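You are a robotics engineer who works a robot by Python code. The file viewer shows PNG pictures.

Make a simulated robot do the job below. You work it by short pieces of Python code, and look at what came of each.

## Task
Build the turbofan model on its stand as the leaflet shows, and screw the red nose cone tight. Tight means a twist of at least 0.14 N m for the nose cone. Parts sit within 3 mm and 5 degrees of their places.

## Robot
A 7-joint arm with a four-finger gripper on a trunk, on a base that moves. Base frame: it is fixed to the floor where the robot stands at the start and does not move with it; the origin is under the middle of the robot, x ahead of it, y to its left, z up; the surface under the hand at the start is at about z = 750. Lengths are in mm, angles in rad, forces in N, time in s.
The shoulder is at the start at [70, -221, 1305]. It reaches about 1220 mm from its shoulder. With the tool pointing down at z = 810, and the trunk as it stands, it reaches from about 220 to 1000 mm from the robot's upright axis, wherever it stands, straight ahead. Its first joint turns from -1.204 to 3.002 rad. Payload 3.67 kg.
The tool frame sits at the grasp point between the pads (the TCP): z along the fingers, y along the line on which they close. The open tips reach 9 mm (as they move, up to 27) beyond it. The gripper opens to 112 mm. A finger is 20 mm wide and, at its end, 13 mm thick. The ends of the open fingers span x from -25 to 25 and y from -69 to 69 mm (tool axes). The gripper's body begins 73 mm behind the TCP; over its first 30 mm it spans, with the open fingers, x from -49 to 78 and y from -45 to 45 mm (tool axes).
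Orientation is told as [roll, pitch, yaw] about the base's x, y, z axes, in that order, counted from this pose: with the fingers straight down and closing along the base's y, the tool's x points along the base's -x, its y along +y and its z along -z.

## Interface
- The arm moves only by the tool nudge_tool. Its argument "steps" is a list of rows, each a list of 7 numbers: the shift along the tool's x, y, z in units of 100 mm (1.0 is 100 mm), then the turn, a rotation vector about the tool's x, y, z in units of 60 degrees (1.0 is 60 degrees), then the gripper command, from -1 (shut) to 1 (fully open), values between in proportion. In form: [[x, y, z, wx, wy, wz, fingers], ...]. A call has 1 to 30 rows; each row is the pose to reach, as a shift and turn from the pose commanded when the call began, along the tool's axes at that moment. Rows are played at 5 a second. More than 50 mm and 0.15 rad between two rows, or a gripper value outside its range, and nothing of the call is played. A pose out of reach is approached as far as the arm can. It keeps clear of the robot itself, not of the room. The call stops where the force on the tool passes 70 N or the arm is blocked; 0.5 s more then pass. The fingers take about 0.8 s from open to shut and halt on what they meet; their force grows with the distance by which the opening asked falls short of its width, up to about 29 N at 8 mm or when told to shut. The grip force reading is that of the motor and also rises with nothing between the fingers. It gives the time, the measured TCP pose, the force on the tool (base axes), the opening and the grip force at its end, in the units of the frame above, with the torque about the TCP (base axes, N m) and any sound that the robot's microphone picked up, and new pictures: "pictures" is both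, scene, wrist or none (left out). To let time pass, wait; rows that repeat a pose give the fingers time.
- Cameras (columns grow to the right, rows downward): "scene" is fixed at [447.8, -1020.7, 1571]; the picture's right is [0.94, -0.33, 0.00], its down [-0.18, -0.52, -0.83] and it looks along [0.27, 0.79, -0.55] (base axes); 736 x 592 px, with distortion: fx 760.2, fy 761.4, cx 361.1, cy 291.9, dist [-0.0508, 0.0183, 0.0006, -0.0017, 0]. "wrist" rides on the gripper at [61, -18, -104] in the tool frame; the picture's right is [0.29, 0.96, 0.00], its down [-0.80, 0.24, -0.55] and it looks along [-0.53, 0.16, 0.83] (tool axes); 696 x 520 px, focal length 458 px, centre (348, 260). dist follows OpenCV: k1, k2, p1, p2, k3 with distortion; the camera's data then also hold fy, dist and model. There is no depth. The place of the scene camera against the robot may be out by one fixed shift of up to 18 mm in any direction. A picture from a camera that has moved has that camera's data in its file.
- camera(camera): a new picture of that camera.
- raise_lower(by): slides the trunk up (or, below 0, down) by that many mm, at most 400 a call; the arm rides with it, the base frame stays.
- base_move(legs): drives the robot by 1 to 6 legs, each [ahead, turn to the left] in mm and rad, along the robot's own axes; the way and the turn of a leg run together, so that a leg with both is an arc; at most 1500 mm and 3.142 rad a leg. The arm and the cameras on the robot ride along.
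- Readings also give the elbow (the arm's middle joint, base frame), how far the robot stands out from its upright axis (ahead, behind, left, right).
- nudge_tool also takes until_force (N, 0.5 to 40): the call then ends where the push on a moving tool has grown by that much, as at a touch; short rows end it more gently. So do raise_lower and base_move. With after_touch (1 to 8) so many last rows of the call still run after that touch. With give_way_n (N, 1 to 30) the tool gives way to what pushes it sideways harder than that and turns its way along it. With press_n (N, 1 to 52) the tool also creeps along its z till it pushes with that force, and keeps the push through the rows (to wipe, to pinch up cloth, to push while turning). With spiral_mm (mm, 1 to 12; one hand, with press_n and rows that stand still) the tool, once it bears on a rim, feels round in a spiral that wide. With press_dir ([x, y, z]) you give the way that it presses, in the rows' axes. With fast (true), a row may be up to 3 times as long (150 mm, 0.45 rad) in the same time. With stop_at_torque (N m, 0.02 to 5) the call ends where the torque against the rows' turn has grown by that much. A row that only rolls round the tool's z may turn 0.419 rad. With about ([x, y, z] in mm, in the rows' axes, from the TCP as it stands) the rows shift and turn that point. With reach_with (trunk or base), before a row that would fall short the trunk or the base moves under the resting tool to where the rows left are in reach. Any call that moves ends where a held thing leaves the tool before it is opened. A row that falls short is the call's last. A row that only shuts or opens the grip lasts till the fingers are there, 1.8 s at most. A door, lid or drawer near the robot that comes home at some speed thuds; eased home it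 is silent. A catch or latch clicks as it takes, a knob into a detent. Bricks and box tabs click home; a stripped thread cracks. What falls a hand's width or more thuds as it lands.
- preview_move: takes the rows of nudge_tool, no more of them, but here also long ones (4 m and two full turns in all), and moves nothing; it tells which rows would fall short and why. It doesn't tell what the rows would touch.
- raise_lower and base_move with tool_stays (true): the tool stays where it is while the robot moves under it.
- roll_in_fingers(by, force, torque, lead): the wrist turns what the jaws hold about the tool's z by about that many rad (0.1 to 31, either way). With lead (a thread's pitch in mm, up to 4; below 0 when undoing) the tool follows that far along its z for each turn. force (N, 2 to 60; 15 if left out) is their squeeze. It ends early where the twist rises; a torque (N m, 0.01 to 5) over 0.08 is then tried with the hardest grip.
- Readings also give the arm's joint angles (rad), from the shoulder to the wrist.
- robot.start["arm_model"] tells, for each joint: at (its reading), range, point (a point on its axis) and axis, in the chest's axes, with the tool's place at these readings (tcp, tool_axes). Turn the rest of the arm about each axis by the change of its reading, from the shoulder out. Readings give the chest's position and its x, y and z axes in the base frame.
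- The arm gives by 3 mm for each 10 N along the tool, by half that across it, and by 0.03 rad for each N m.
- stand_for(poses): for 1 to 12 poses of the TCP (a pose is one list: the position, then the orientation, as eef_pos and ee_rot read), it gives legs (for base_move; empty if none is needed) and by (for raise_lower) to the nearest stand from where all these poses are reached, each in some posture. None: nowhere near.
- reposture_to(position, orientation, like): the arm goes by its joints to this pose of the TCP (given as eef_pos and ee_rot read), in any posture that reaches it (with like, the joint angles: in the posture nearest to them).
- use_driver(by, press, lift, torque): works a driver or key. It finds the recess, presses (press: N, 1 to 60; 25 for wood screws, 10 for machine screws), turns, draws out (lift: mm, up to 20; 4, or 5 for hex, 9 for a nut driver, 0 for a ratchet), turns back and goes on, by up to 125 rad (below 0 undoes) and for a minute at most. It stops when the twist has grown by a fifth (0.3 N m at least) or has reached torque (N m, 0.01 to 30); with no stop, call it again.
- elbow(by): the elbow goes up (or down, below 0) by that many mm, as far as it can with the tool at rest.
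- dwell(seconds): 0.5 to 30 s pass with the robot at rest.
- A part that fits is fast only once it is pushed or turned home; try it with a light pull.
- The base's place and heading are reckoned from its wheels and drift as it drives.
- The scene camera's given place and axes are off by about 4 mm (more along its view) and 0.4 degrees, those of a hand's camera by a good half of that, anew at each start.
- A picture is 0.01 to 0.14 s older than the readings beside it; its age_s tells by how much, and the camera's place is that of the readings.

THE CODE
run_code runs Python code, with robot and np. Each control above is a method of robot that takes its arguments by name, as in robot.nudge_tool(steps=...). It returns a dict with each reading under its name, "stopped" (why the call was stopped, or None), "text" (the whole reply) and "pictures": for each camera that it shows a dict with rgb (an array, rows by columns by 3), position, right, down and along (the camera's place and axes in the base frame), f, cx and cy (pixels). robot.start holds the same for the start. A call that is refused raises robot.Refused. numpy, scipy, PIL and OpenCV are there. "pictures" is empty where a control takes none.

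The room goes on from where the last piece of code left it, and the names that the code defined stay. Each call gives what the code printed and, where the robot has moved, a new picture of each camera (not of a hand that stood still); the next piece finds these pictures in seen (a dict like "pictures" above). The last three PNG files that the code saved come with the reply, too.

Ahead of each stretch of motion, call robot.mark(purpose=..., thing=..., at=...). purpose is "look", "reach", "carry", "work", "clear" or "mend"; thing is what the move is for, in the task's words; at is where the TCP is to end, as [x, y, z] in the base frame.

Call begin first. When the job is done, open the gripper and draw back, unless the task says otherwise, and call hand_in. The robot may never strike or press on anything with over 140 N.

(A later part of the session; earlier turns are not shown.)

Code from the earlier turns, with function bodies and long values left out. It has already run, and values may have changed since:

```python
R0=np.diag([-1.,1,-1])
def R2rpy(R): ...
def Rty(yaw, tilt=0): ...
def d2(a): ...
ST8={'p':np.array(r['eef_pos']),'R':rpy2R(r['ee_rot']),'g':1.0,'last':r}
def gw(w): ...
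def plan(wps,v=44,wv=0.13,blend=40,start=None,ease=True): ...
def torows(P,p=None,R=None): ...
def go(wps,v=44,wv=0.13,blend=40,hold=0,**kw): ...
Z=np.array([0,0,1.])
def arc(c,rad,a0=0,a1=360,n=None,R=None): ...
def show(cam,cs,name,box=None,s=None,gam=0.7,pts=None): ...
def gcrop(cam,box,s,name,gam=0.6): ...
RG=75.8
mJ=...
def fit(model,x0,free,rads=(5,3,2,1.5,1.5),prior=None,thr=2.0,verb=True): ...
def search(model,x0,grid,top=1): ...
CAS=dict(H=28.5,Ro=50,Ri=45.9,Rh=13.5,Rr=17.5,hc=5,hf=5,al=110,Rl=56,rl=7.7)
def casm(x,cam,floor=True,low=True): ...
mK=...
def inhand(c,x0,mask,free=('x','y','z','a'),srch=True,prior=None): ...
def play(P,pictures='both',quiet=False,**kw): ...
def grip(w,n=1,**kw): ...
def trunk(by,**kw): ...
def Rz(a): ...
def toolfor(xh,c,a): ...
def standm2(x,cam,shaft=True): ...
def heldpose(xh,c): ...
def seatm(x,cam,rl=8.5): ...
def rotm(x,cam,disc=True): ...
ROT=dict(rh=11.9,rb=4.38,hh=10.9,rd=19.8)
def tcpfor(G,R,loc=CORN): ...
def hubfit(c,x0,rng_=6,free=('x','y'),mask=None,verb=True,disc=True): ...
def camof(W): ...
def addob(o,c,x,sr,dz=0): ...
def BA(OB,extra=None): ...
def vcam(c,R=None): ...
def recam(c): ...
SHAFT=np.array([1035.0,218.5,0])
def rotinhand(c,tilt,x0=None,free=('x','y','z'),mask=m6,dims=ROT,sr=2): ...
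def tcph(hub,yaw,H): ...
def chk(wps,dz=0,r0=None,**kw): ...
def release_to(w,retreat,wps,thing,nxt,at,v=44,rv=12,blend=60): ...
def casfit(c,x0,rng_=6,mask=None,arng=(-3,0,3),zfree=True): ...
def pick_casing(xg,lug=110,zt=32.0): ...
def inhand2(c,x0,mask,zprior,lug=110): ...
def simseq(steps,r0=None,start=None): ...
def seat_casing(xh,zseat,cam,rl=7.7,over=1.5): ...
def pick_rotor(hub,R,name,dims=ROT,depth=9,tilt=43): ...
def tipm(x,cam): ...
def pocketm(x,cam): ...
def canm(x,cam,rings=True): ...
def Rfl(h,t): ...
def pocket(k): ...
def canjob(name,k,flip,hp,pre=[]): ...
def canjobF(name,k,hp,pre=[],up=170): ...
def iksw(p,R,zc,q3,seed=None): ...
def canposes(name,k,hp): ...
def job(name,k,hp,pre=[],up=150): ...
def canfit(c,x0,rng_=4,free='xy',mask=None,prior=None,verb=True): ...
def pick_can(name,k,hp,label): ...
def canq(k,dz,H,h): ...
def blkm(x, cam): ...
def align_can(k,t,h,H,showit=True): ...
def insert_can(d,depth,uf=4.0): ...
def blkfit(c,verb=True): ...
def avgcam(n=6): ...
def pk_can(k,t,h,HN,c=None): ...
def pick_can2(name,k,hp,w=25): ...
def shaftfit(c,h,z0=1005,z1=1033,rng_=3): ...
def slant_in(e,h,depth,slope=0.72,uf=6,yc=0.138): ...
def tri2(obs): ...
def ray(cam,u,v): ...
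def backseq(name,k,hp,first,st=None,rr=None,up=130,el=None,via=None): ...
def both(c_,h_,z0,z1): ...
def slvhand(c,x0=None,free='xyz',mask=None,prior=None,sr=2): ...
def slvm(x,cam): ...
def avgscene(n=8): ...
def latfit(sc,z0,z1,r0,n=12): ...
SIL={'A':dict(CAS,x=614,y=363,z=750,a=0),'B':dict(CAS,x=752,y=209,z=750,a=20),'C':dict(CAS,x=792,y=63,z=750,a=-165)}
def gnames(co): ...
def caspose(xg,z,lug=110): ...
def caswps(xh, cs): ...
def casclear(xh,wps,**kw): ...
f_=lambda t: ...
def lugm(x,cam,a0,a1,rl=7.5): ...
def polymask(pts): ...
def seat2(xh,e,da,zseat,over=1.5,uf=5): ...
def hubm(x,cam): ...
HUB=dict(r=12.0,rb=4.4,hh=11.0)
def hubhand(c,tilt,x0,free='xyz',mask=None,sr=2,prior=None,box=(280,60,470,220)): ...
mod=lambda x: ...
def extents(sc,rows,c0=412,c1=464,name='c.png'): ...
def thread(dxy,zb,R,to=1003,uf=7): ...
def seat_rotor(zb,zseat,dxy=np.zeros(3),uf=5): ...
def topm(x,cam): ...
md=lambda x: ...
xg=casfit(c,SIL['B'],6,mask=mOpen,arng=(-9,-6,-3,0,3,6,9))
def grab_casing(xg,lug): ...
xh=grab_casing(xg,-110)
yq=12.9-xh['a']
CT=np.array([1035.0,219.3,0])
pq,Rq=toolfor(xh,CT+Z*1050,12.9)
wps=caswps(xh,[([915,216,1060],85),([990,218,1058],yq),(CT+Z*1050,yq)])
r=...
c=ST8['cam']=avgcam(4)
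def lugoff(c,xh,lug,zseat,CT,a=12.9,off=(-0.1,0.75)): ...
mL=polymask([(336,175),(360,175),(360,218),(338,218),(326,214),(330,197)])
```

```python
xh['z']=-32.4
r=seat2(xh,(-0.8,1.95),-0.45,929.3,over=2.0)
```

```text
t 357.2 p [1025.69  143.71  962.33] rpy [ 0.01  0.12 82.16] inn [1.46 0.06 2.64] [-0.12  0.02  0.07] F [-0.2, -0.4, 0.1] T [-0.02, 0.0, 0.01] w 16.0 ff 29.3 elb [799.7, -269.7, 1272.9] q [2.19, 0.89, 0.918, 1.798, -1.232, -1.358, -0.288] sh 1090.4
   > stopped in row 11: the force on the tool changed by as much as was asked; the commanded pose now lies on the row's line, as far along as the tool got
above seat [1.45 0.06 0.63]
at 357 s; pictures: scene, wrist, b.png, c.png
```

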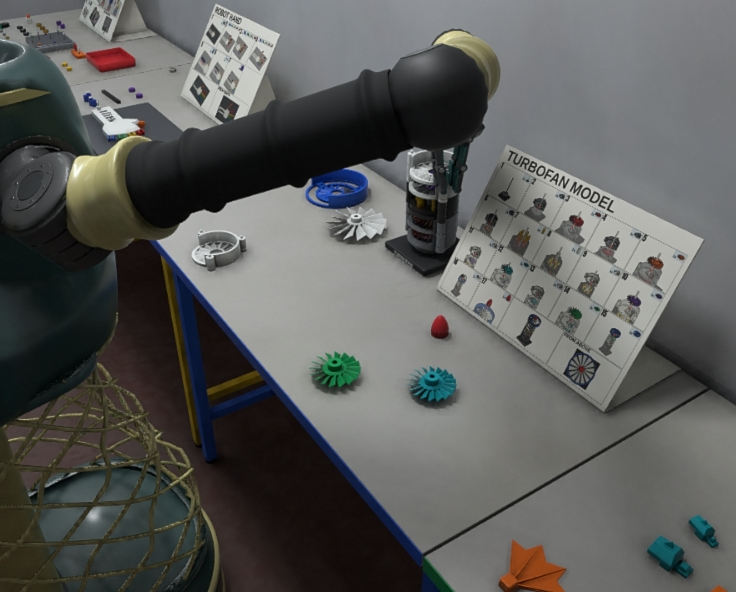

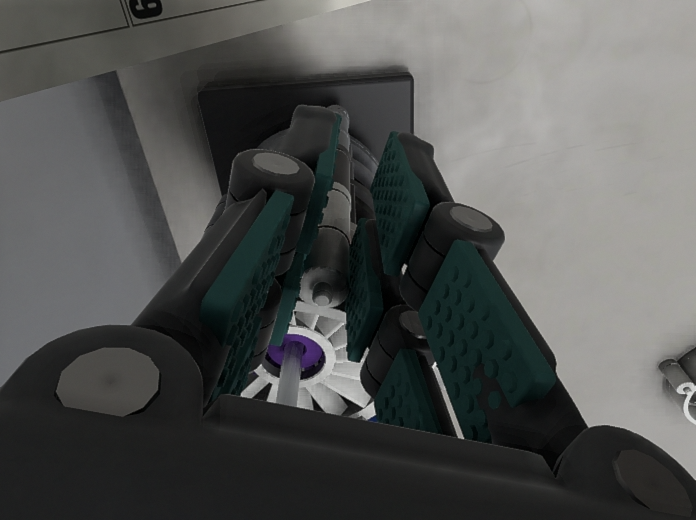

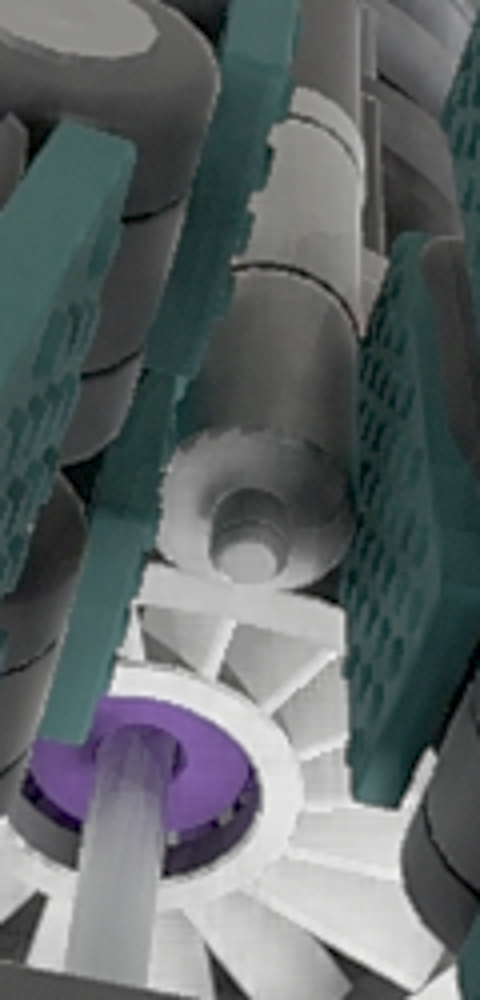

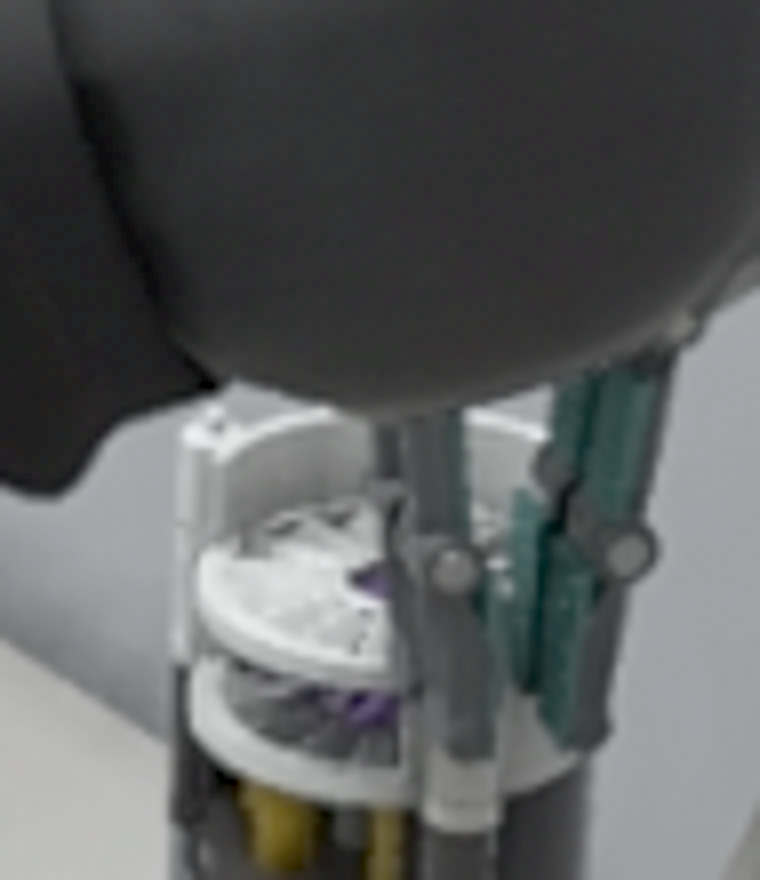

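```python
R=ST8['R'];p=ST8['p'];yaw=np.degrees(R2rpy(R))[2]
ret=[(p-24*d2(yaw)+Z*8,R,gw(28)),(p-45*d2(yaw)+Z*20,R,gw(34))]
TE=np.array([862.4,-177,779.6]);Rp=Rty(65);pp=TE+Z*18.5
wps=[(pp+np.array([15,50,110]),Rp,gw(50)),(pp+Z*48,Rp,gw(56))]
top=SHAFT+Z*(1047+29+18.5)
simseq([('go',ret+wps),('go',[(pp,Rp,None)]),('trunk',90),('go',[(top-90*d2(60)+Z*12,Rp,None),(top,Rp,None)]),('trunk',-70)])
r=release_to(26,ret,wps,"silver casing","teal rotor",pp,rv=12,blend=60)
c=ST8['cam']=avgcam(2)
te=hubfit(c,dict(ROT,x=TE[0],y=TE[1],z=779.3,rx=0,ry=0),6,disc=False)
te=fit(lambda x:[(c,hubm(x,c))],dict(HUB,x=te['x'],y=te['y'],z=779.5,hh=11.45),['x','y','z'],rads=(2,1.5,1.2),thr=1);show(c,hubm(te,c),'a.png',s=6,gam=0.8)
```

```text
11 rows; elbow max (695, -472, 1272) min (390, -634, 1003) end (390, -634, 1003) q [ 2.39  1.81  0.82  2.22 -1.68 -1.71 -0.25] margins [0.52 0.76 1.66 0.29 1.18 0.29 2.7 ] err 0.0
2 rows; elbow max (385, -634, 1002) min (387, -634, 1002) end (385, -634, 1002) q [ 2.34  1.81  0.75  2.21 -1.74 -1.62 -0.26] margins [0.6  0.76 1.78 0.29 1.12 0.34 2.74] err 0.0
trunk 90 elbow z 1092.0
13 rows; elbow max (743, -394, 1398) min (408, -635, 1112) end (743, -394, 1398) q [ 2.19  0.74  0.95  1.69 -1.14 -1.37  0.03] margins [0.59 0.81 1.62 0.3  1.16 0.4  2.78] err 0.0
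trunk -70 elbow z 1328.0
t 357.7 p [1025.26  144.1   962.5 ] rpy [ 0.    0.07 82.16] inn [-1.19  1.09  0.47] [ 0.12 -0.02  0.  ] F [0.1, -1.1, -0.8] T [-0.02, 0.0, 0.01] w 25.6 ff 0.0 elb [799.7, -269.7, 1272.9] q [2.192, 0.89, 0.918, 1.799, -1.232, -1.356, -0.286] sh 1090.4
   > mean force: [0.02, 0.16, 0.74]
t 361.1 p [ 862.   -176.83  845.92] rpy [ 0.05 -0.02 64.89] inn [-0.62  0.27 -0.28] [ 0.11  0.1  -0.31] F [1.3, -0.3, 0.7] T [0.0, 0.0, -0.01] w 56.0 ff 0.0 elb [534.6, -519.2, 998.1] q [2.429, 1.815, 0.78, 2.225, -1.684, -1.724, -0.25] sh 1091.5
search [(156, [np.float64(0.0), np.float64(2.2)]), (139, [np.float64(0.8), np.float64(2.2)]), (133, [np.float64(0.8), np.float64(3.0)])]
{'x': (862.56, 0.08), 'y': (-174.76, 0.06)} n 43 / 60 med 0.41
{'x': (862.81, 0.05), 'y': (-174.77, 0.16), 'z': (780.59, 0.47)} n 75 / 96 med 0.24
at 361 s; pictures: scene, wrist, a.png
```

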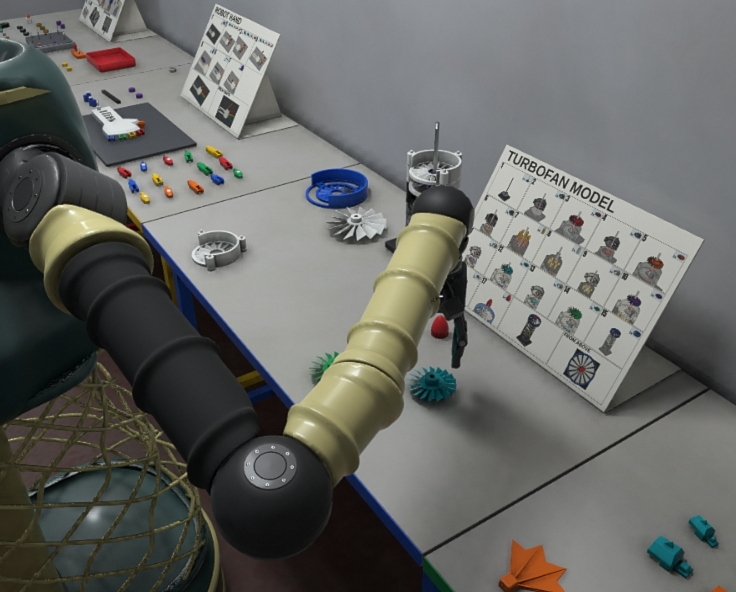

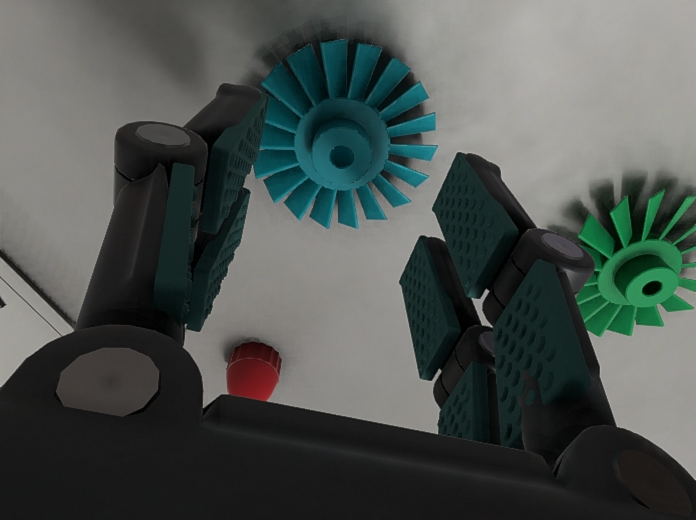

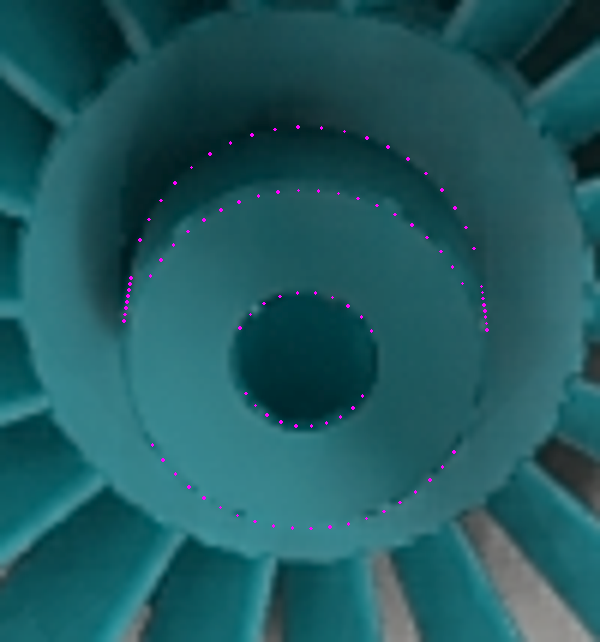

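```python
TE=np.array([862.85,-174.5,779.8]);pG=TE+Z*18.4
r=go([(pG+Z*20,Rp,gw(38))],v=10,pictures='none',quiet=True)
r=go([(pG,Rp,gw(36))],v=5,until_force=3)
ST8['cam']=avgcam(3)
BX=(270,130,420,290)
x=hubhand(ST8['cam'],0,dict(HUB,x=0,y=0,z=-18.4,hh=11.45),prior={'z':(779.8-ST8['p'][2],0.3)},box=BX,mask=mJ)
```

```text
t 363.8 p [ 862.61 -174.33  797.92] rpy [-0.07 -0.   64.96] inn [-0.64  0.46 -0.77] [-0.11 -0.26 -0.16] F [1.1, 0.0, -0.4] T [0.0, -0.01, 0.01] w 36.7 ff 0.0 elb [529.1, -522.5, 1000.6] q [2.381, 1.812, 0.71, 2.218, -1.752, -1.623, -0.25] sh 1091.4
search [(212, [0.0, -1.0, 0.0]), (210, [0.0, -1.0, 0.5]), (209, [0.0, -0.5, -0.5])]
{'x': (0.01, 0.13), 'y': (-0.9, 0.05), 'z': (-18.54, 0.29)} n 86 / 96 med 0.24
at 364 s; pictures: scene, wrist, a.png
```

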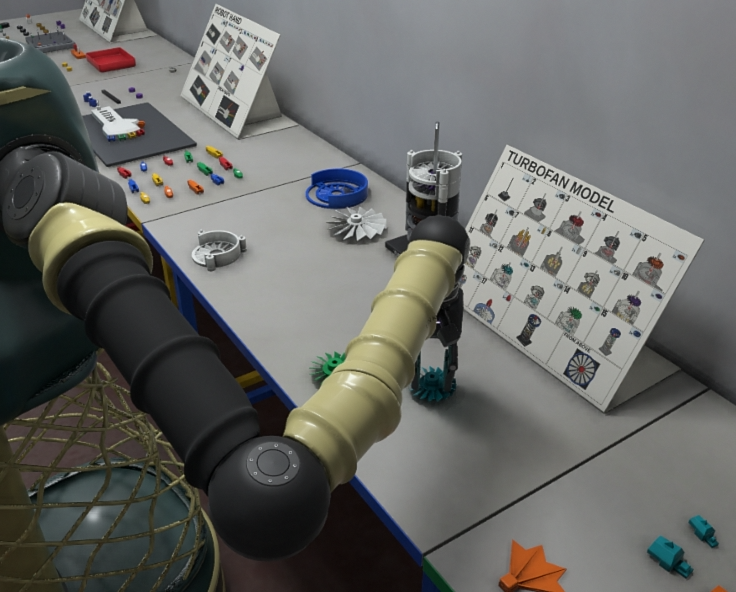

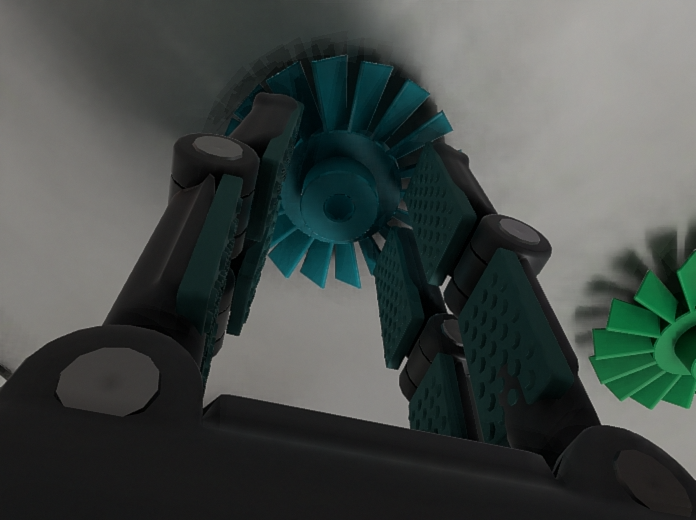

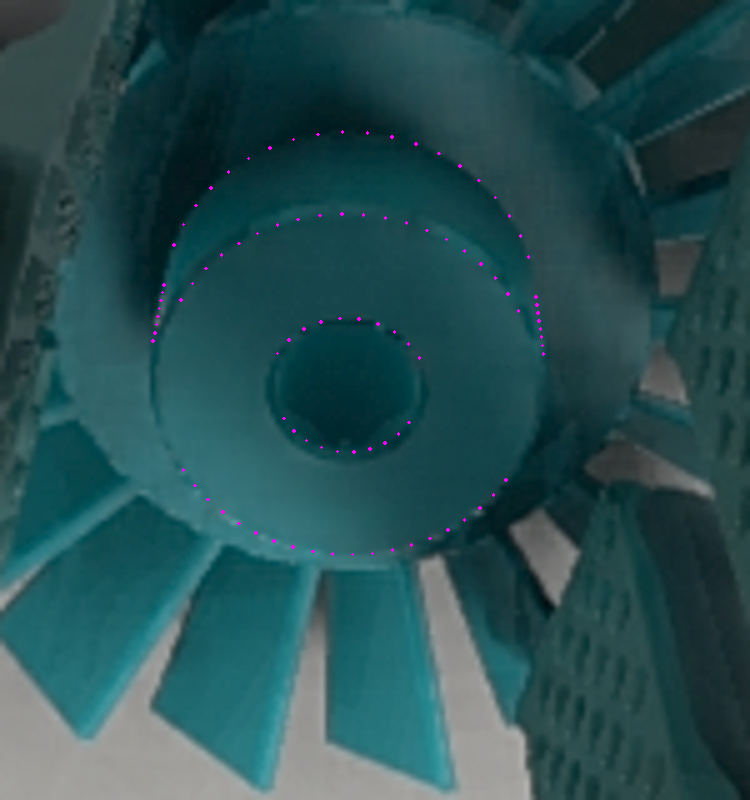

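```python
r=grip(None);ST8['cam']=avgcam(3)
mH=polymask([(322,120),(392,140),(380,215),(366,262),(296,262),(312,190)])
x=hubhand(ST8['cam'],0,dict(x,y=0),prior={'z':(x['z'],0.2)},box=BX,mask=mH,sr=1.5)
```

```text
t 364.6 p [ 862.62 -174.38  797.9 ] rpy [-0.1  -0.   64.94] inn [ 0.02 -0.17 -0.06] [-0.07 -0.18 -0.12] F [0.5, 1.1, -0.1] T [0.01, 0.0, -0.01] w 21.9 ff 28.5 elb [527.0, -520.6, 998.0] q [2.382, 1.812, 0.712, 2.218, -1.751, -1.625, -0.251] sh 1091.4
   > mean force: [-0.41, 0.02, 0.04]
search [(180, [0.5, 0.0, 0.0]), (179, [0.5, 0.0, -0.5]), (172, [0.0, 0.0, 0.5])]
{'x': (0.19, 0.09), 'y': (-0.09, 0.05), 'z': (-18.45, 0.21)} n 76 / 96 med 0.22
at 365 s; pictures: scene, wrist, a.png
```

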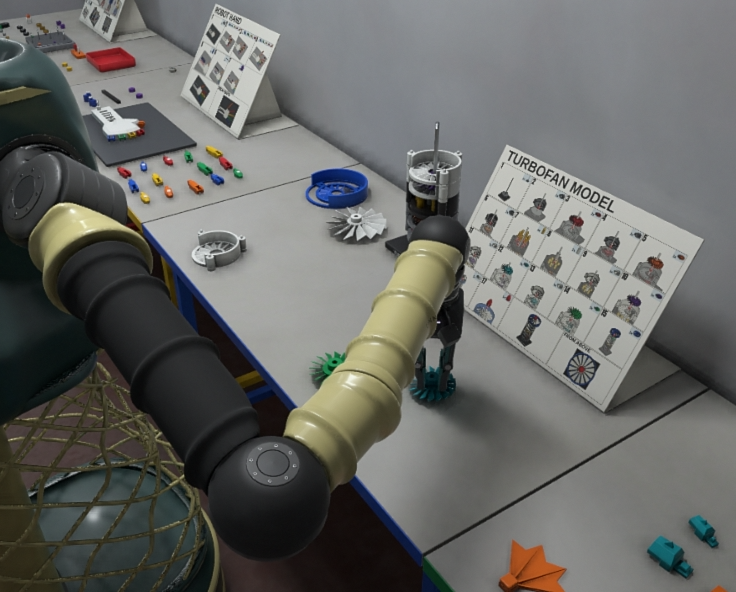

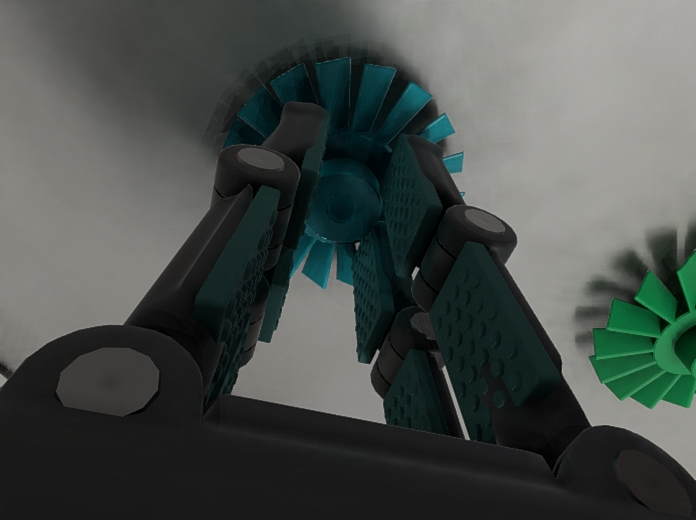

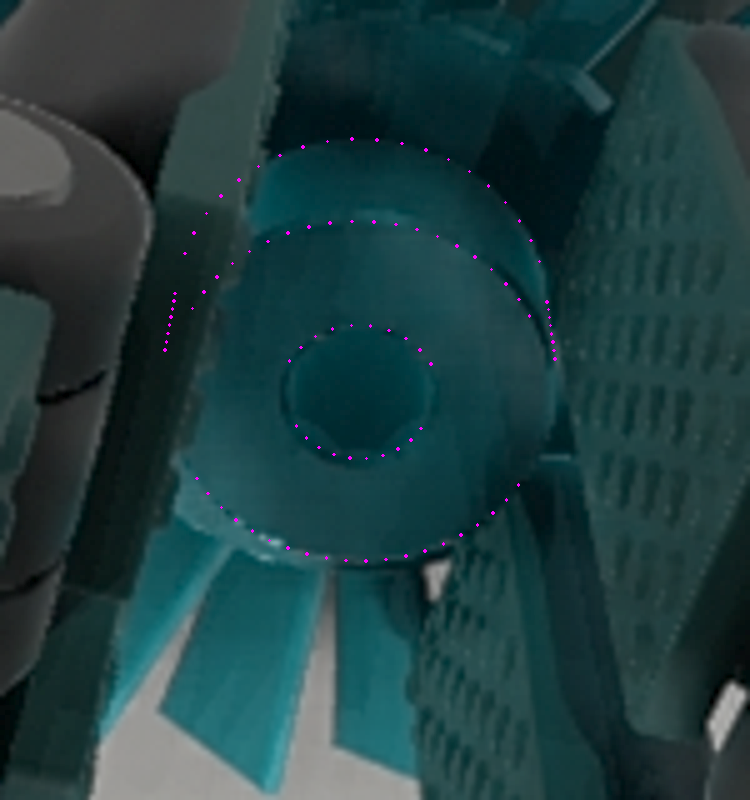

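```python
HR=np.array([x['x'],x['y'],x['z']]);SH=np.array([1035.0,218.9,0]);Rq=Rty(65)
top=tcph(SH+Z*(1047+29.3),65,HR);print(top)
robot.mark(purpose="carry",thing="teal rotor",at=tcph(SH+Z*959.3,65,HR).tolist())
trunk(80)
wps=[(top-95*d2(62)+Z*10,Rq,None),(top+Z*4,Rq,None)]
chk(wps,blend=50)
P=plan(wps,blend=50);P+=plan([(top-Z*4,Rq,None)],v=4,start=P[-1],ease=False)
print([(round(np.linalg.norm((a-SHAFT)[:2])),round(a[2]-47.8)) for a,b,g in P if np.linalg.norm((a-SHAFT)[:2])<130])
r=play(P)
ST8['cam']=avgcam(3)
x=hubhand(ST8['cam'],0,x,prior={'z':(x['z'],0.1)},box=BX,mask=mH,sr=0)
sc=avgscene();gcrop(sc,(395,80,480,160),10,'b.png',0.7)
```

```text
[1034.84  218.76 1094.75]
t 366.1 p [ 862.59 -174.38  877.41] rpy [-0.13 -0.02 64.92] inn [-0.1   0.   -1.65] [ 0.04 -0.16 -0.09] F [1.0, -1.1, 0.3] T [-0.02, -0.03, -0.01] w 21.9 ff 29.4 elb [525.5, -521.7, 1079.7] q [2.379, 1.812, 0.714, 2.218, -1.751, -1.623, -0.25] sh 1170.4
13 rows; elbow max (740, -391, 1399) min (411, -637, 1100) end (740, -391, 1399) q [ 2.22  0.73  0.93  1.68 -1.12 -1.37  0.02] margins [0.56 0.82 1.63 0.3  1.15 0.4  2.8 ] err 0.0
[(127, 1035), (90, 1050), (49, 1054), (17, 1052), (0, 1051), (0, 1047), (0, 1043)]
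t 369.6 p [1034.54  219.22 1091.35] rpy [ 0.01 -0.03 64.98] inn [-0.45  0.69  0.91] [ 0.17 -0.01 -0.1 ] F [-0.6, -0.8, -0.2] T [0.0, 0.02, -0.01] w 21.5 ff 28.8 elb [810.4, -196.7, 1396.6] q [2.217, 0.733, 0.925, 1.688, -1.119, -1.358, 0.021] sh 1170.7
{'x': (0.19, 0.06), 'y': (-0.23, 0.05), 'z': (-18.41, 0.12)} n 71 / 96 med 0.33
at 370 s; pictures: scene, wrist, a.png, b.png
```

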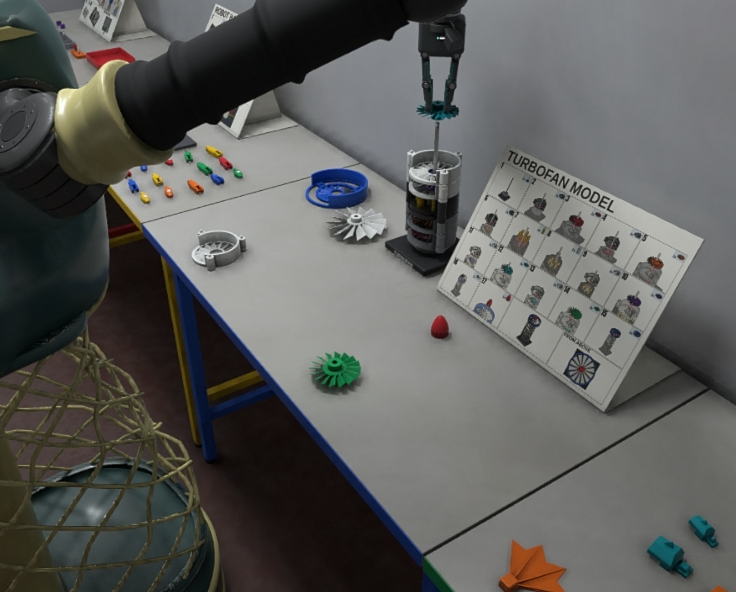

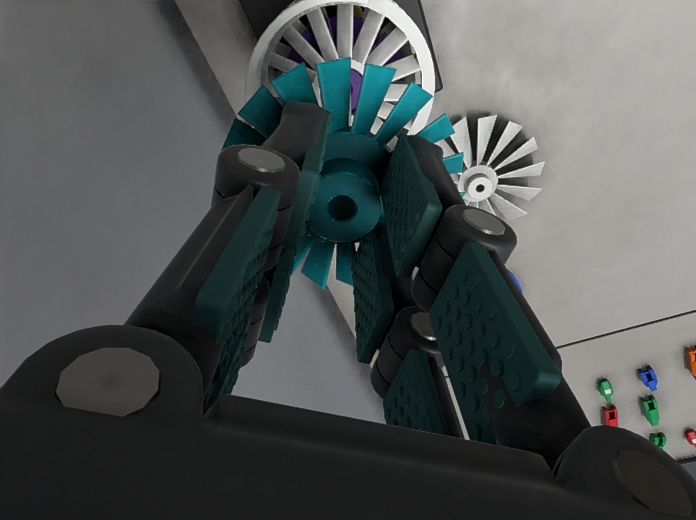

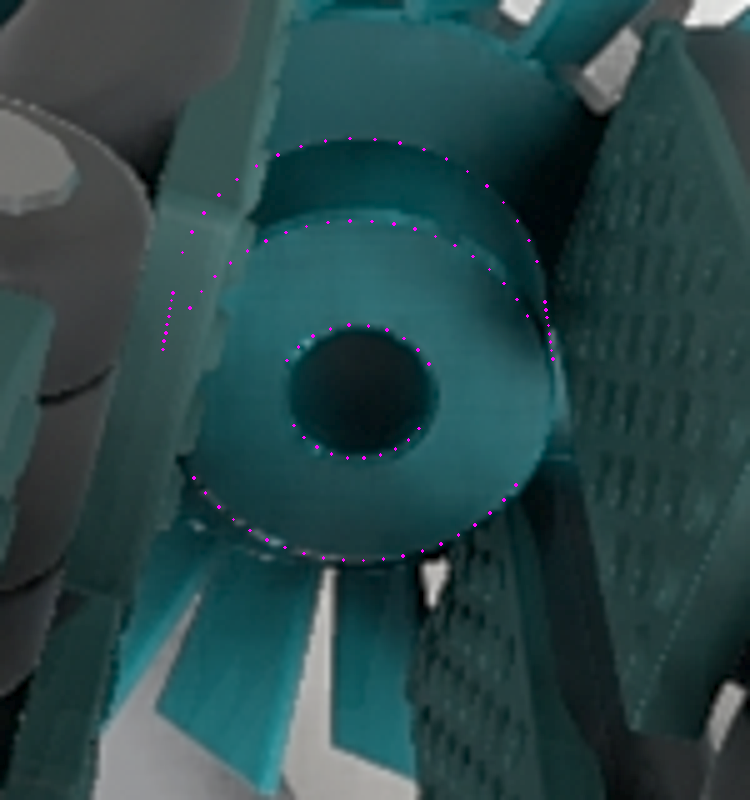

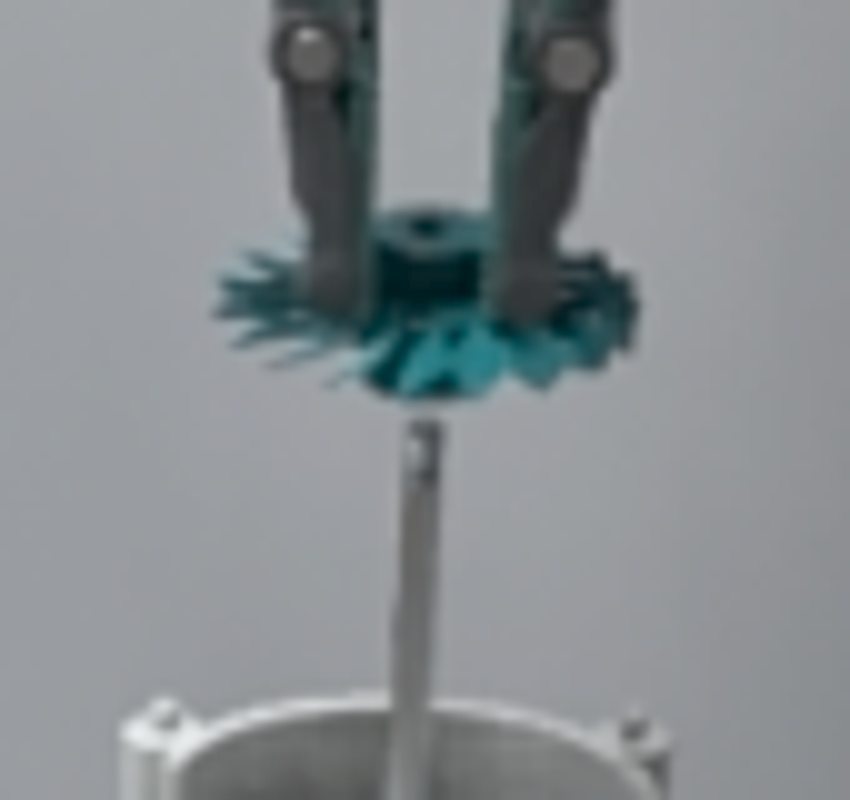

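```python
c=ST8['cam']
def rimm(x,cam):
    c0=np.array([x['x'],x['y'],x['z']]);a=x['a']
    return [arc(c0,46,a-123,a-30,30),arc(c0,49.8,a-98,a-30,24),arc(c0-Z*24,49.8,a+128,a+232,30),arc(c0-Z*24,x['ri'],a+128,a+232,30),arc(c0-Z*24,17.5,n=30),arc(c0-Z*24,13.5,n=30)]
mR=np.ones((520,696),bool);g_=c['rgb'].astype(int);teal=(g_[...,2]-g_[...,0]>18)
import cv2
mR=~cv2.dilate(teal.astype(np.uint8),np.ones((7,7),np.uint8)).astype(bool);mR[100:,:335]=False;mR[135:]=False
md=lambda x:[(c,rimm(x,c),mR)]
T2=search(md,dict(x=1035,y=219,z=959.2,a=12.9,ri=42.5),{'x':np.arange(-3,3.1,.5),'y':np.arange(-3,3.1,.5)});T2=fit(md,T2,['x','y','ri'],rads=(2,1.5,1.2),thr=1)
show(c,rimm(T2,c),'a.png',box=(230,0,460,150),s=5,gam=0.9)
hw=c['p']+c['R']@R0@np.array([x['x'],x['y'],x['z']-29]);print('hub bottom',hw,'casing - hub (hand)',Rz(-65)@(np.array([T2['x'],T2['y'],0])-hw))
```

```text
search [(280, [-0.5, 1.0]), (279, [-1.0, 0.5]), (277, [-0.5, 0.5])]
{'x': (1034.64, 0.05), 'y': (219.6, 0.06), 'ri': (42.76, 0.09)} n 80 / 174 med 0.26
hub bottom [1034.84  219.43 1043.94] casing - hub (hand) [    0.07     0.25 -1043.94]
at 370 s; pictures: a.png
```

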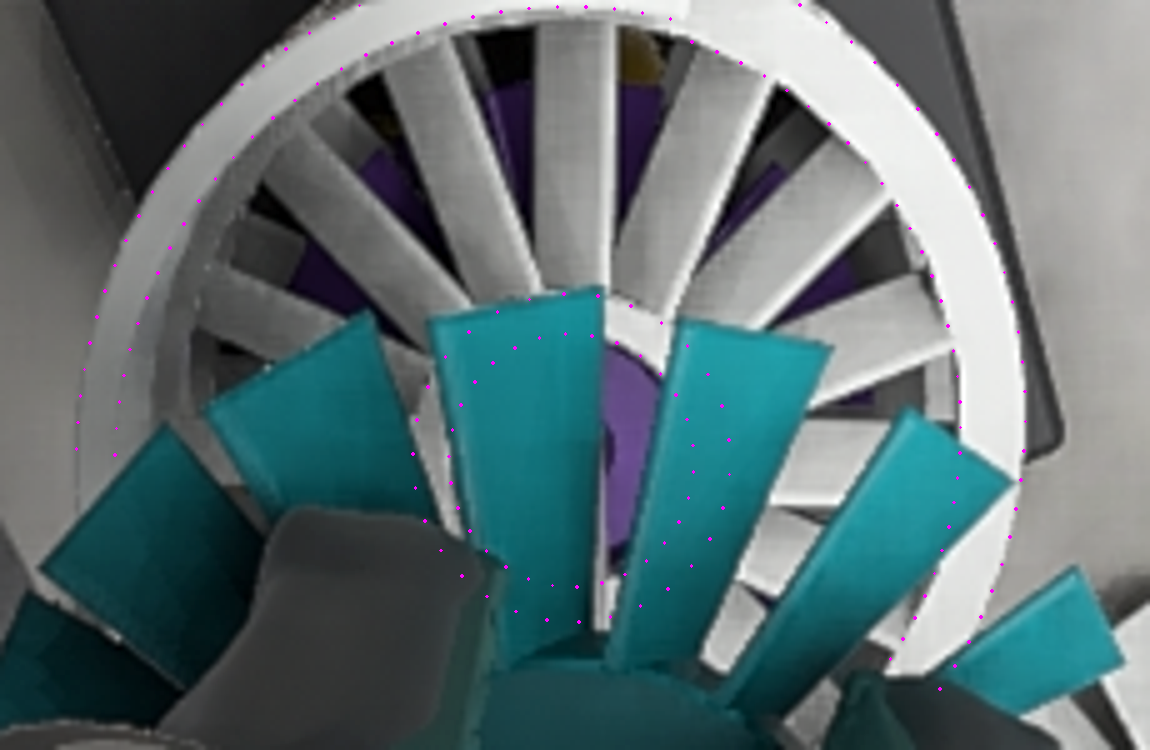

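```python
r=thread(-0.4*d2(65),ST8['p'][2]+HR[2]-29.3,Rq,to=1003)
```

```text
t 373.5 p [1034.49  218.66 1050.55] rpy [ 0.03 -0.02 64.97] inn [ 0.27 -0.47 -0.47] [ 0.17  0.12 -0.19] F [0.4, 0.1, -0.7] T [0.02, 0.02, -0.02] w 21.2 ff 29.1 elb [821.2, -198.4, 1385.4] q [2.18, 0.735, 0.904, 1.707, -1.15, -1.306, 0.035] sh 1171.2
bottom z 1002.7984495742091
at 373 s; pictures: scene, wrist
```

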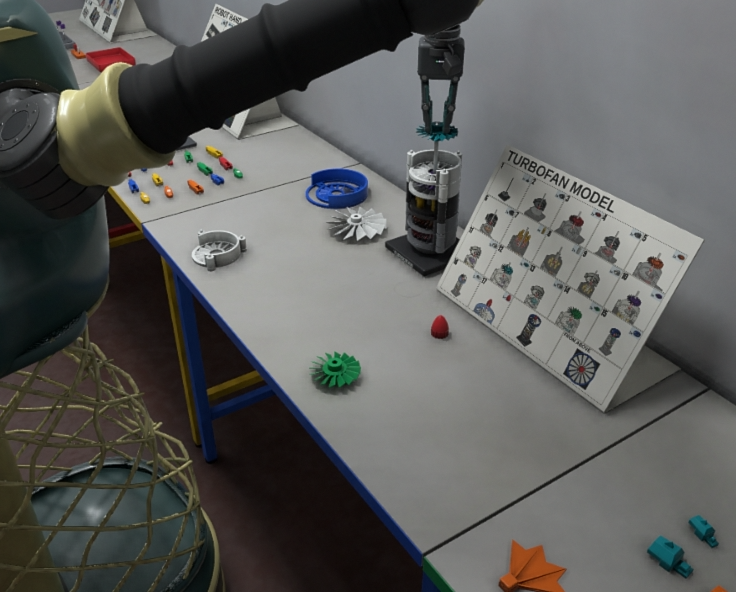

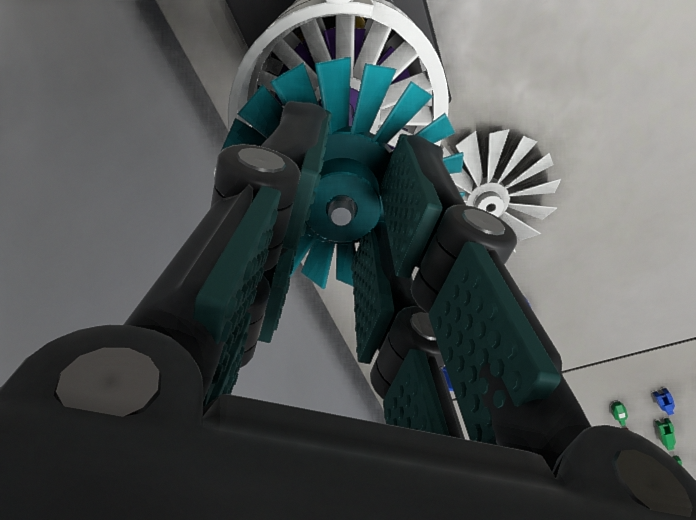

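```python
r=trunk(-63)
if np.linalg.norm(r['ft_force'])<5:
    r=seat_rotor(ST8['p'][2]+HR[2]-29.3,930)
    gcrop(ST8['cam'],(160,0,600,400),2.2,'b.png',0.7)
sc=avgscene(4);xa=casfit(sc,dict(SIL['A']),4,arng=(-8,-4,0,4,8),zfree=False);show(sc,casm(xa,sc),'a.png',gam=1.2)
SIL['A']=dict(xa,x=xa['x']-1.5,y=xa['y']+3.5)
R=ST8['R'];p=ST8['p']
ret=[(p+Z*22,R,gw(34)),(p+Z*30-40*d2(65),R,gw(40))]
ph,Rh=caspose(SIL['A'],865,-110);yw=SIL['A']['a']+70;print(ph,yw)
wps=[(np.array([900,195,1010.]),Rty(68),1),(ph+Z*140,Rh,1)]
ptop=SHAFT+RG*d2(13-110)+Z*1082
simseq([('go',ret+wps),('trunk',-140),('go',[(ph-Z*83,Rh,None)]),('trunk',150),('go',[(np.array([900,160,1090.]),Rty(80),None),(ptop,Rty(83),None)]),('trunk',-66)])
```

```text
t 374.8 p [1034.36  218.4   988.03] rpy [ 0.03 -0.04 64.94] inn [-0.38 -0.73  1.41] [ 0.14 -0.03 -0.21] F [1.6, 0.4, 0.3] T [0.01, -0.01, 0.0] w 21.2 ff 29.3 elb [820.6, -197.4, 1321.9] q [2.18, 0.738, 0.909, 1.707, -1.154, -1.309, 0.037] sh 1106.5
t 377.0 p [1035.3   218.78  976.42] rpy [ 0.15 -0.12 64.82] inn [0.94 0.38 1.18] [ 0.12  0.07 -0.12] F [0.3, 0.2, 1.5] T [0.02, 0.01, 0.0] w 21.2 ff 29.1 elb [822.0, -195.5, 1317.4] q [2.171, 0.735, 0.899, 1.71, -1.159, -1.292, 0.038] sh 1106.4
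   > stopped in row 7: the force on the tool changed by as much as was asked; the commanded pose now lies on the row's line, as far along as the tool got
bottom z 928.6739947760761
search [(839, [-1.0, -4.0, 0.0]), (838, [0.0, -4.0, 0.0]), (827, [0.0, -3.0, 0.0])]
{'x': (613.27, 0.15), 'y': (357.42, 0.18), 'a': (0.21, 0.24)} n 276 / 309 med 0.22
[586.11 289.6  865.  ] 70.20937230617874
13 rows; elbow max (716, -282, 1447) min (744, -394, 1323) end (716, -282, 1447) q [ 2.4   0.49  1.13  2.47 -1.05 -1.06  0.85] margins [0.56 0.89 1.44 0.05 1.7  0.67 2.16] err 0.0
trunk -140 elbow z 1307.0
2 rows; elbow max (735, -260, 1296) min (754, -236, 1282) end (754, -236, 1282) q [ 2.31  0.4   1.01  2.5  -1.28 -0.93  0.98] margins [0.61 0.81 1.5  0.01 1.59 1.02 2.02] err 0.0
trunk 150 elbow z 1432.0
13 rows; elbow max (748, -265, 1428) min (692, -449, 1343) end (692, -449, 1343) q [ 2.31  0.86  0.92  1.74 -1.13 -1.46 -0.35] margins [0.55 0.86 1.57 0.02 1.61 0.55 2.11] err 0.0
trunk -66 elbow z 1277.0
at 377 s; pictures: scene, wrist, b.png, a.png
```

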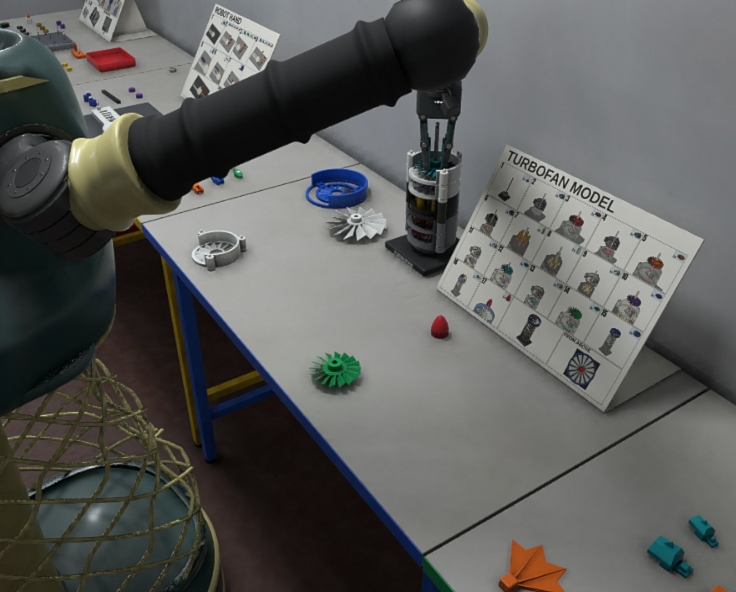

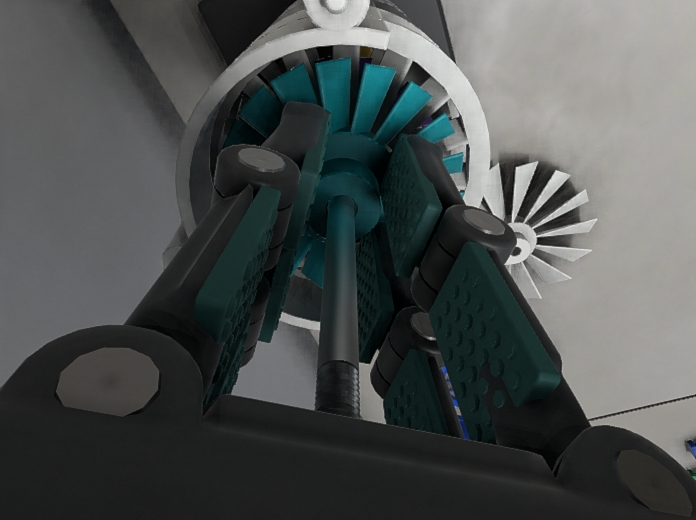

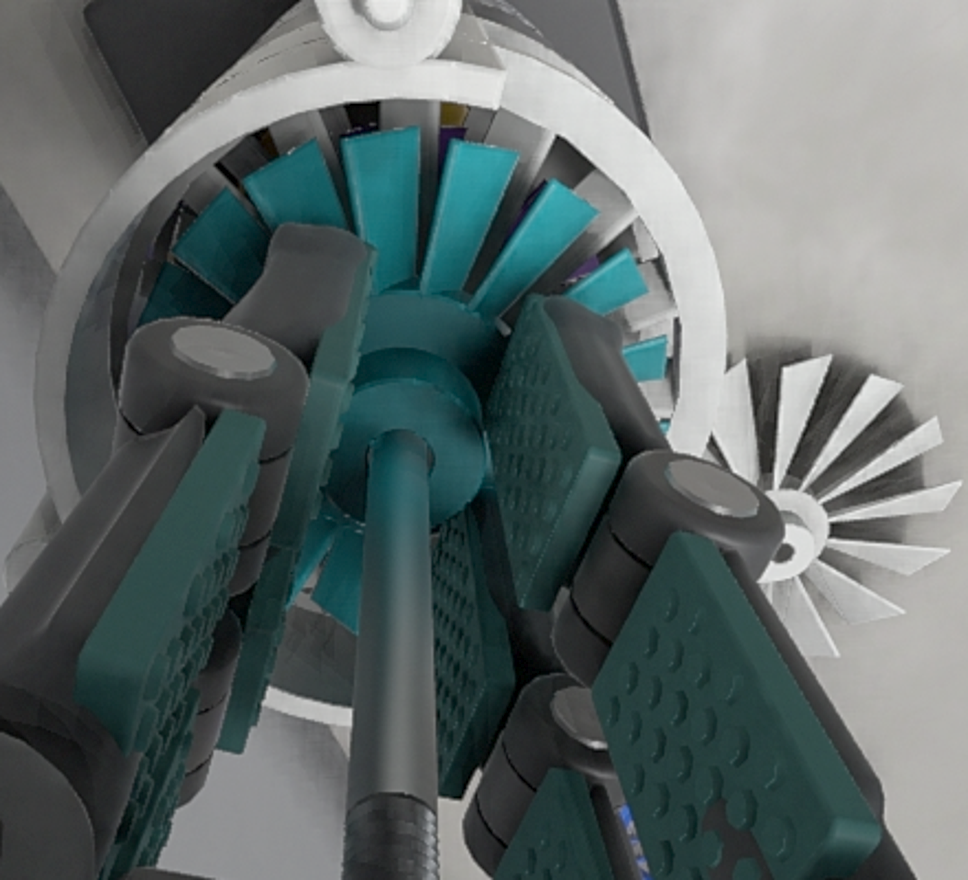

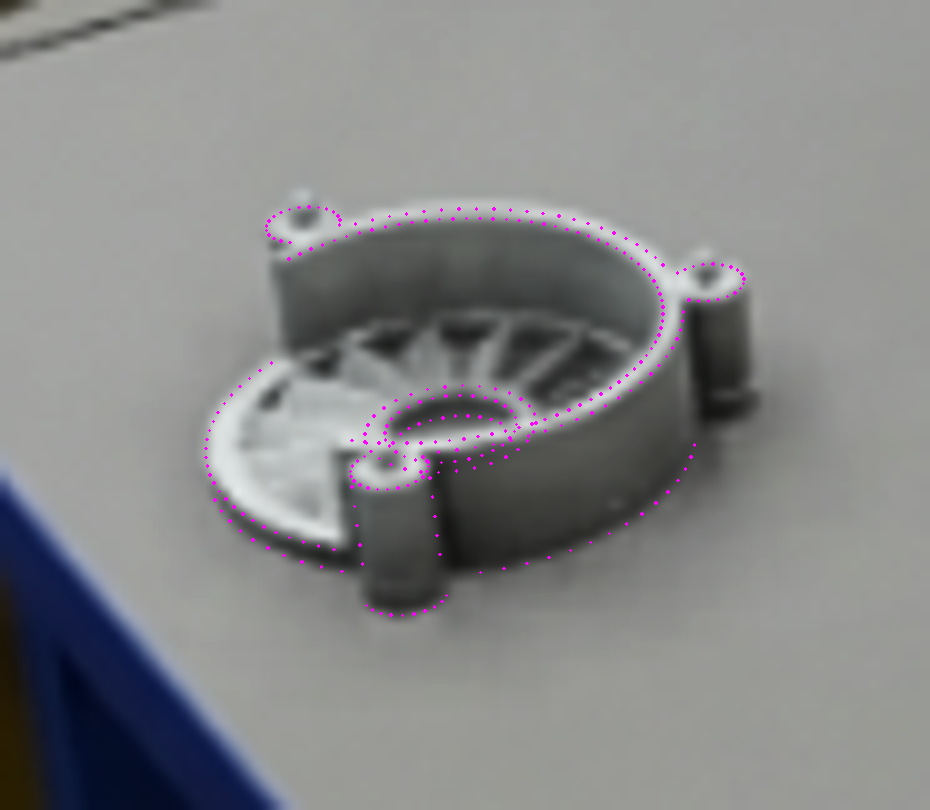

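```python
w1=[(np.array([900,195,1030.]),Rty(68),1),(np.array([760,240,1065.]),Rh,1)]
for el,dz in [(None,-200),(-110,-200)]:
    print('==',el,dz)
    simseq([('go',ret+w1)]+([('elbow',el)] if el else [])+[('trunk',dz),('go',[(ph,Rh,1)]),('go',[(ph-Z*83,Rh,None)]),('trunk',130),('go',[(np.array([900,160,1090.]),Rty(80),None),(ptop,Rty(83),None)]),('trunk',-66)])
print('direct');wps=[(np.array([900,195,1000.]),Rty(68),1),(ph+np.array([80,0,-15]),Rh,1),(ph-Z*25,Rh,1)]
simseq([('go',ret+wps),('go',[(ph-Z*83,Rh,None)]),('go',[(ph+np.array([30,0,-40]),Rh,None),(np.array([900,160,1090.]),Rty(80),None),(ptop,Rty(83),None)]),('trunk',-66)])
print(robot.preview_move(steps=torows(plan(ret+wps+[(ph-Z*83,Rh,None)],blend=50)))['text'])
print(robot.preview_move(steps=torows(plan(ret+wps+[(ph-Z*40+np.array([-5,-7,0]),Rh,None),(ph-Z*83+np.array([-5,-7,0]),Rh,None)],blend=50)))['text'])
```

```text
== None -200
9 rows; elbow max (682, -405, 1397) min (744, -394, 1323) end (682, -405, 1397) q [ 2.43  0.75  1.01  2.24 -1.03 -1.3   0.41] margins [0.54 1.14 1.55 0.28 1.71 0.67 2.59] err 0.0
trunk -200 elbow z 1197.0
6 rows; elbow max (682, -304, 1269) min (682, -397, 1204) end (682, -304, 1269) q [ 2.49  0.53  1.18  2.42 -0.9  -1.13  0.75] margins [0.48 0.93 1.39 0.1  1.84 0.72 2.25] err 0.0
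2 rows; elbow max (699, -286, 1262) min (718, -265, 1253) end (718, -265, 1253) q [ 2.41  0.45  1.07  2.48 -1.09 -0.99  0.86] margins [0.51 0.85 1.44 0.03 1.77 0.95 2.14] err 0.0
trunk 130 elbow z 1383.0
13 rows; elbow max (712, -292, 1376) min (684, -443, 1282) end (684, -443, 1282) q [ 2.36  0.85  0.99  1.67 -1.08 -1.58 -0.37] margins [0.5  0.91 1.5  0.05 1.78 0.43 2.21] err 0.0
trunk -66 elbow z 1216.0
== -110 -200
9 rows; elbow max (682, -405, 1397) min (744, -394, 1323) end (682, -405, 1397) q [ 2.43  0.75  1.01  2.24 -1.03 -1.3   0.41] margins [0.54 1.14 1.55 0.28 1.71 0.67 2.59] err 0.0
elbow -110 [ 2.09  0.84  1.41  2.24 -1.16 -1.54  0.54] 1285.0
trunk -200 elbow z 1085.0
6 rows; elbow max (768, -319, 1157) min (740, -420, 1092) end (768, -319, 1157) q [ 2.17  0.59  1.49  2.42 -1.05 -1.38  0.93] margins [0.8  0.99 1.08 0.1  1.71 0.48 2.07] err 0.0
2 rows; elbow max (781, -310, 1141) min (795, -300, 1123) end (795, -300, 1123) q [ 2.08  0.56  1.37  2.48 -1.23 -1.29  1.01] margins [0.84 0.96 1.13 0.03 1.63 0.67 2.  ] err 0.0
trunk 130 elbow z 1253.0
13 rows; elbow max (785, -325, 1250) min (715, -459, 1205) end (715, -459, 1205) q [ 2.1   0.92  1.36  1.67 -1.23 -1.75 -0.29] margins [0.81 1.01 1.17 0.05 1.63 0.25 2.07] err 0.0
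trunk -66 elbow z 1139.0
direct
14 rows; elbow max (754, -357, 1345) min (744, -394, 1323) end (811, -210, 1344) q [ 2.11  0.37  0.96  2.5  -1.55 -0.94  1.14] margins [0.67 0.77 1.61 0.01 1.31 0.67 1.86] err 0.0
2 rows; elbow max (824, -197, 1324) min (835, -184, 1301) end (835, -184, 1301) q [ 2.01  0.32  0.88  2.48 -1.72 -0.91  1.23] margins [0.9  0.72 1.65 0.02 1.14 1.08 1.77] err 0.0
15 rows; elbow max (741, -363, 1361) min (825, -203, 1317) end (691, -449, 1334) q [ 2.32  0.86  0.93  1.74 -1.12 -1.47 -0.35] margins [0.56 0.76 1.63 0.04 1.21 0.53 1.84] err 0.0
trunk -66 elbow z 1268.0
every row is in reach
every row is in reach
at 377 s; pictures: scene, wrist
```

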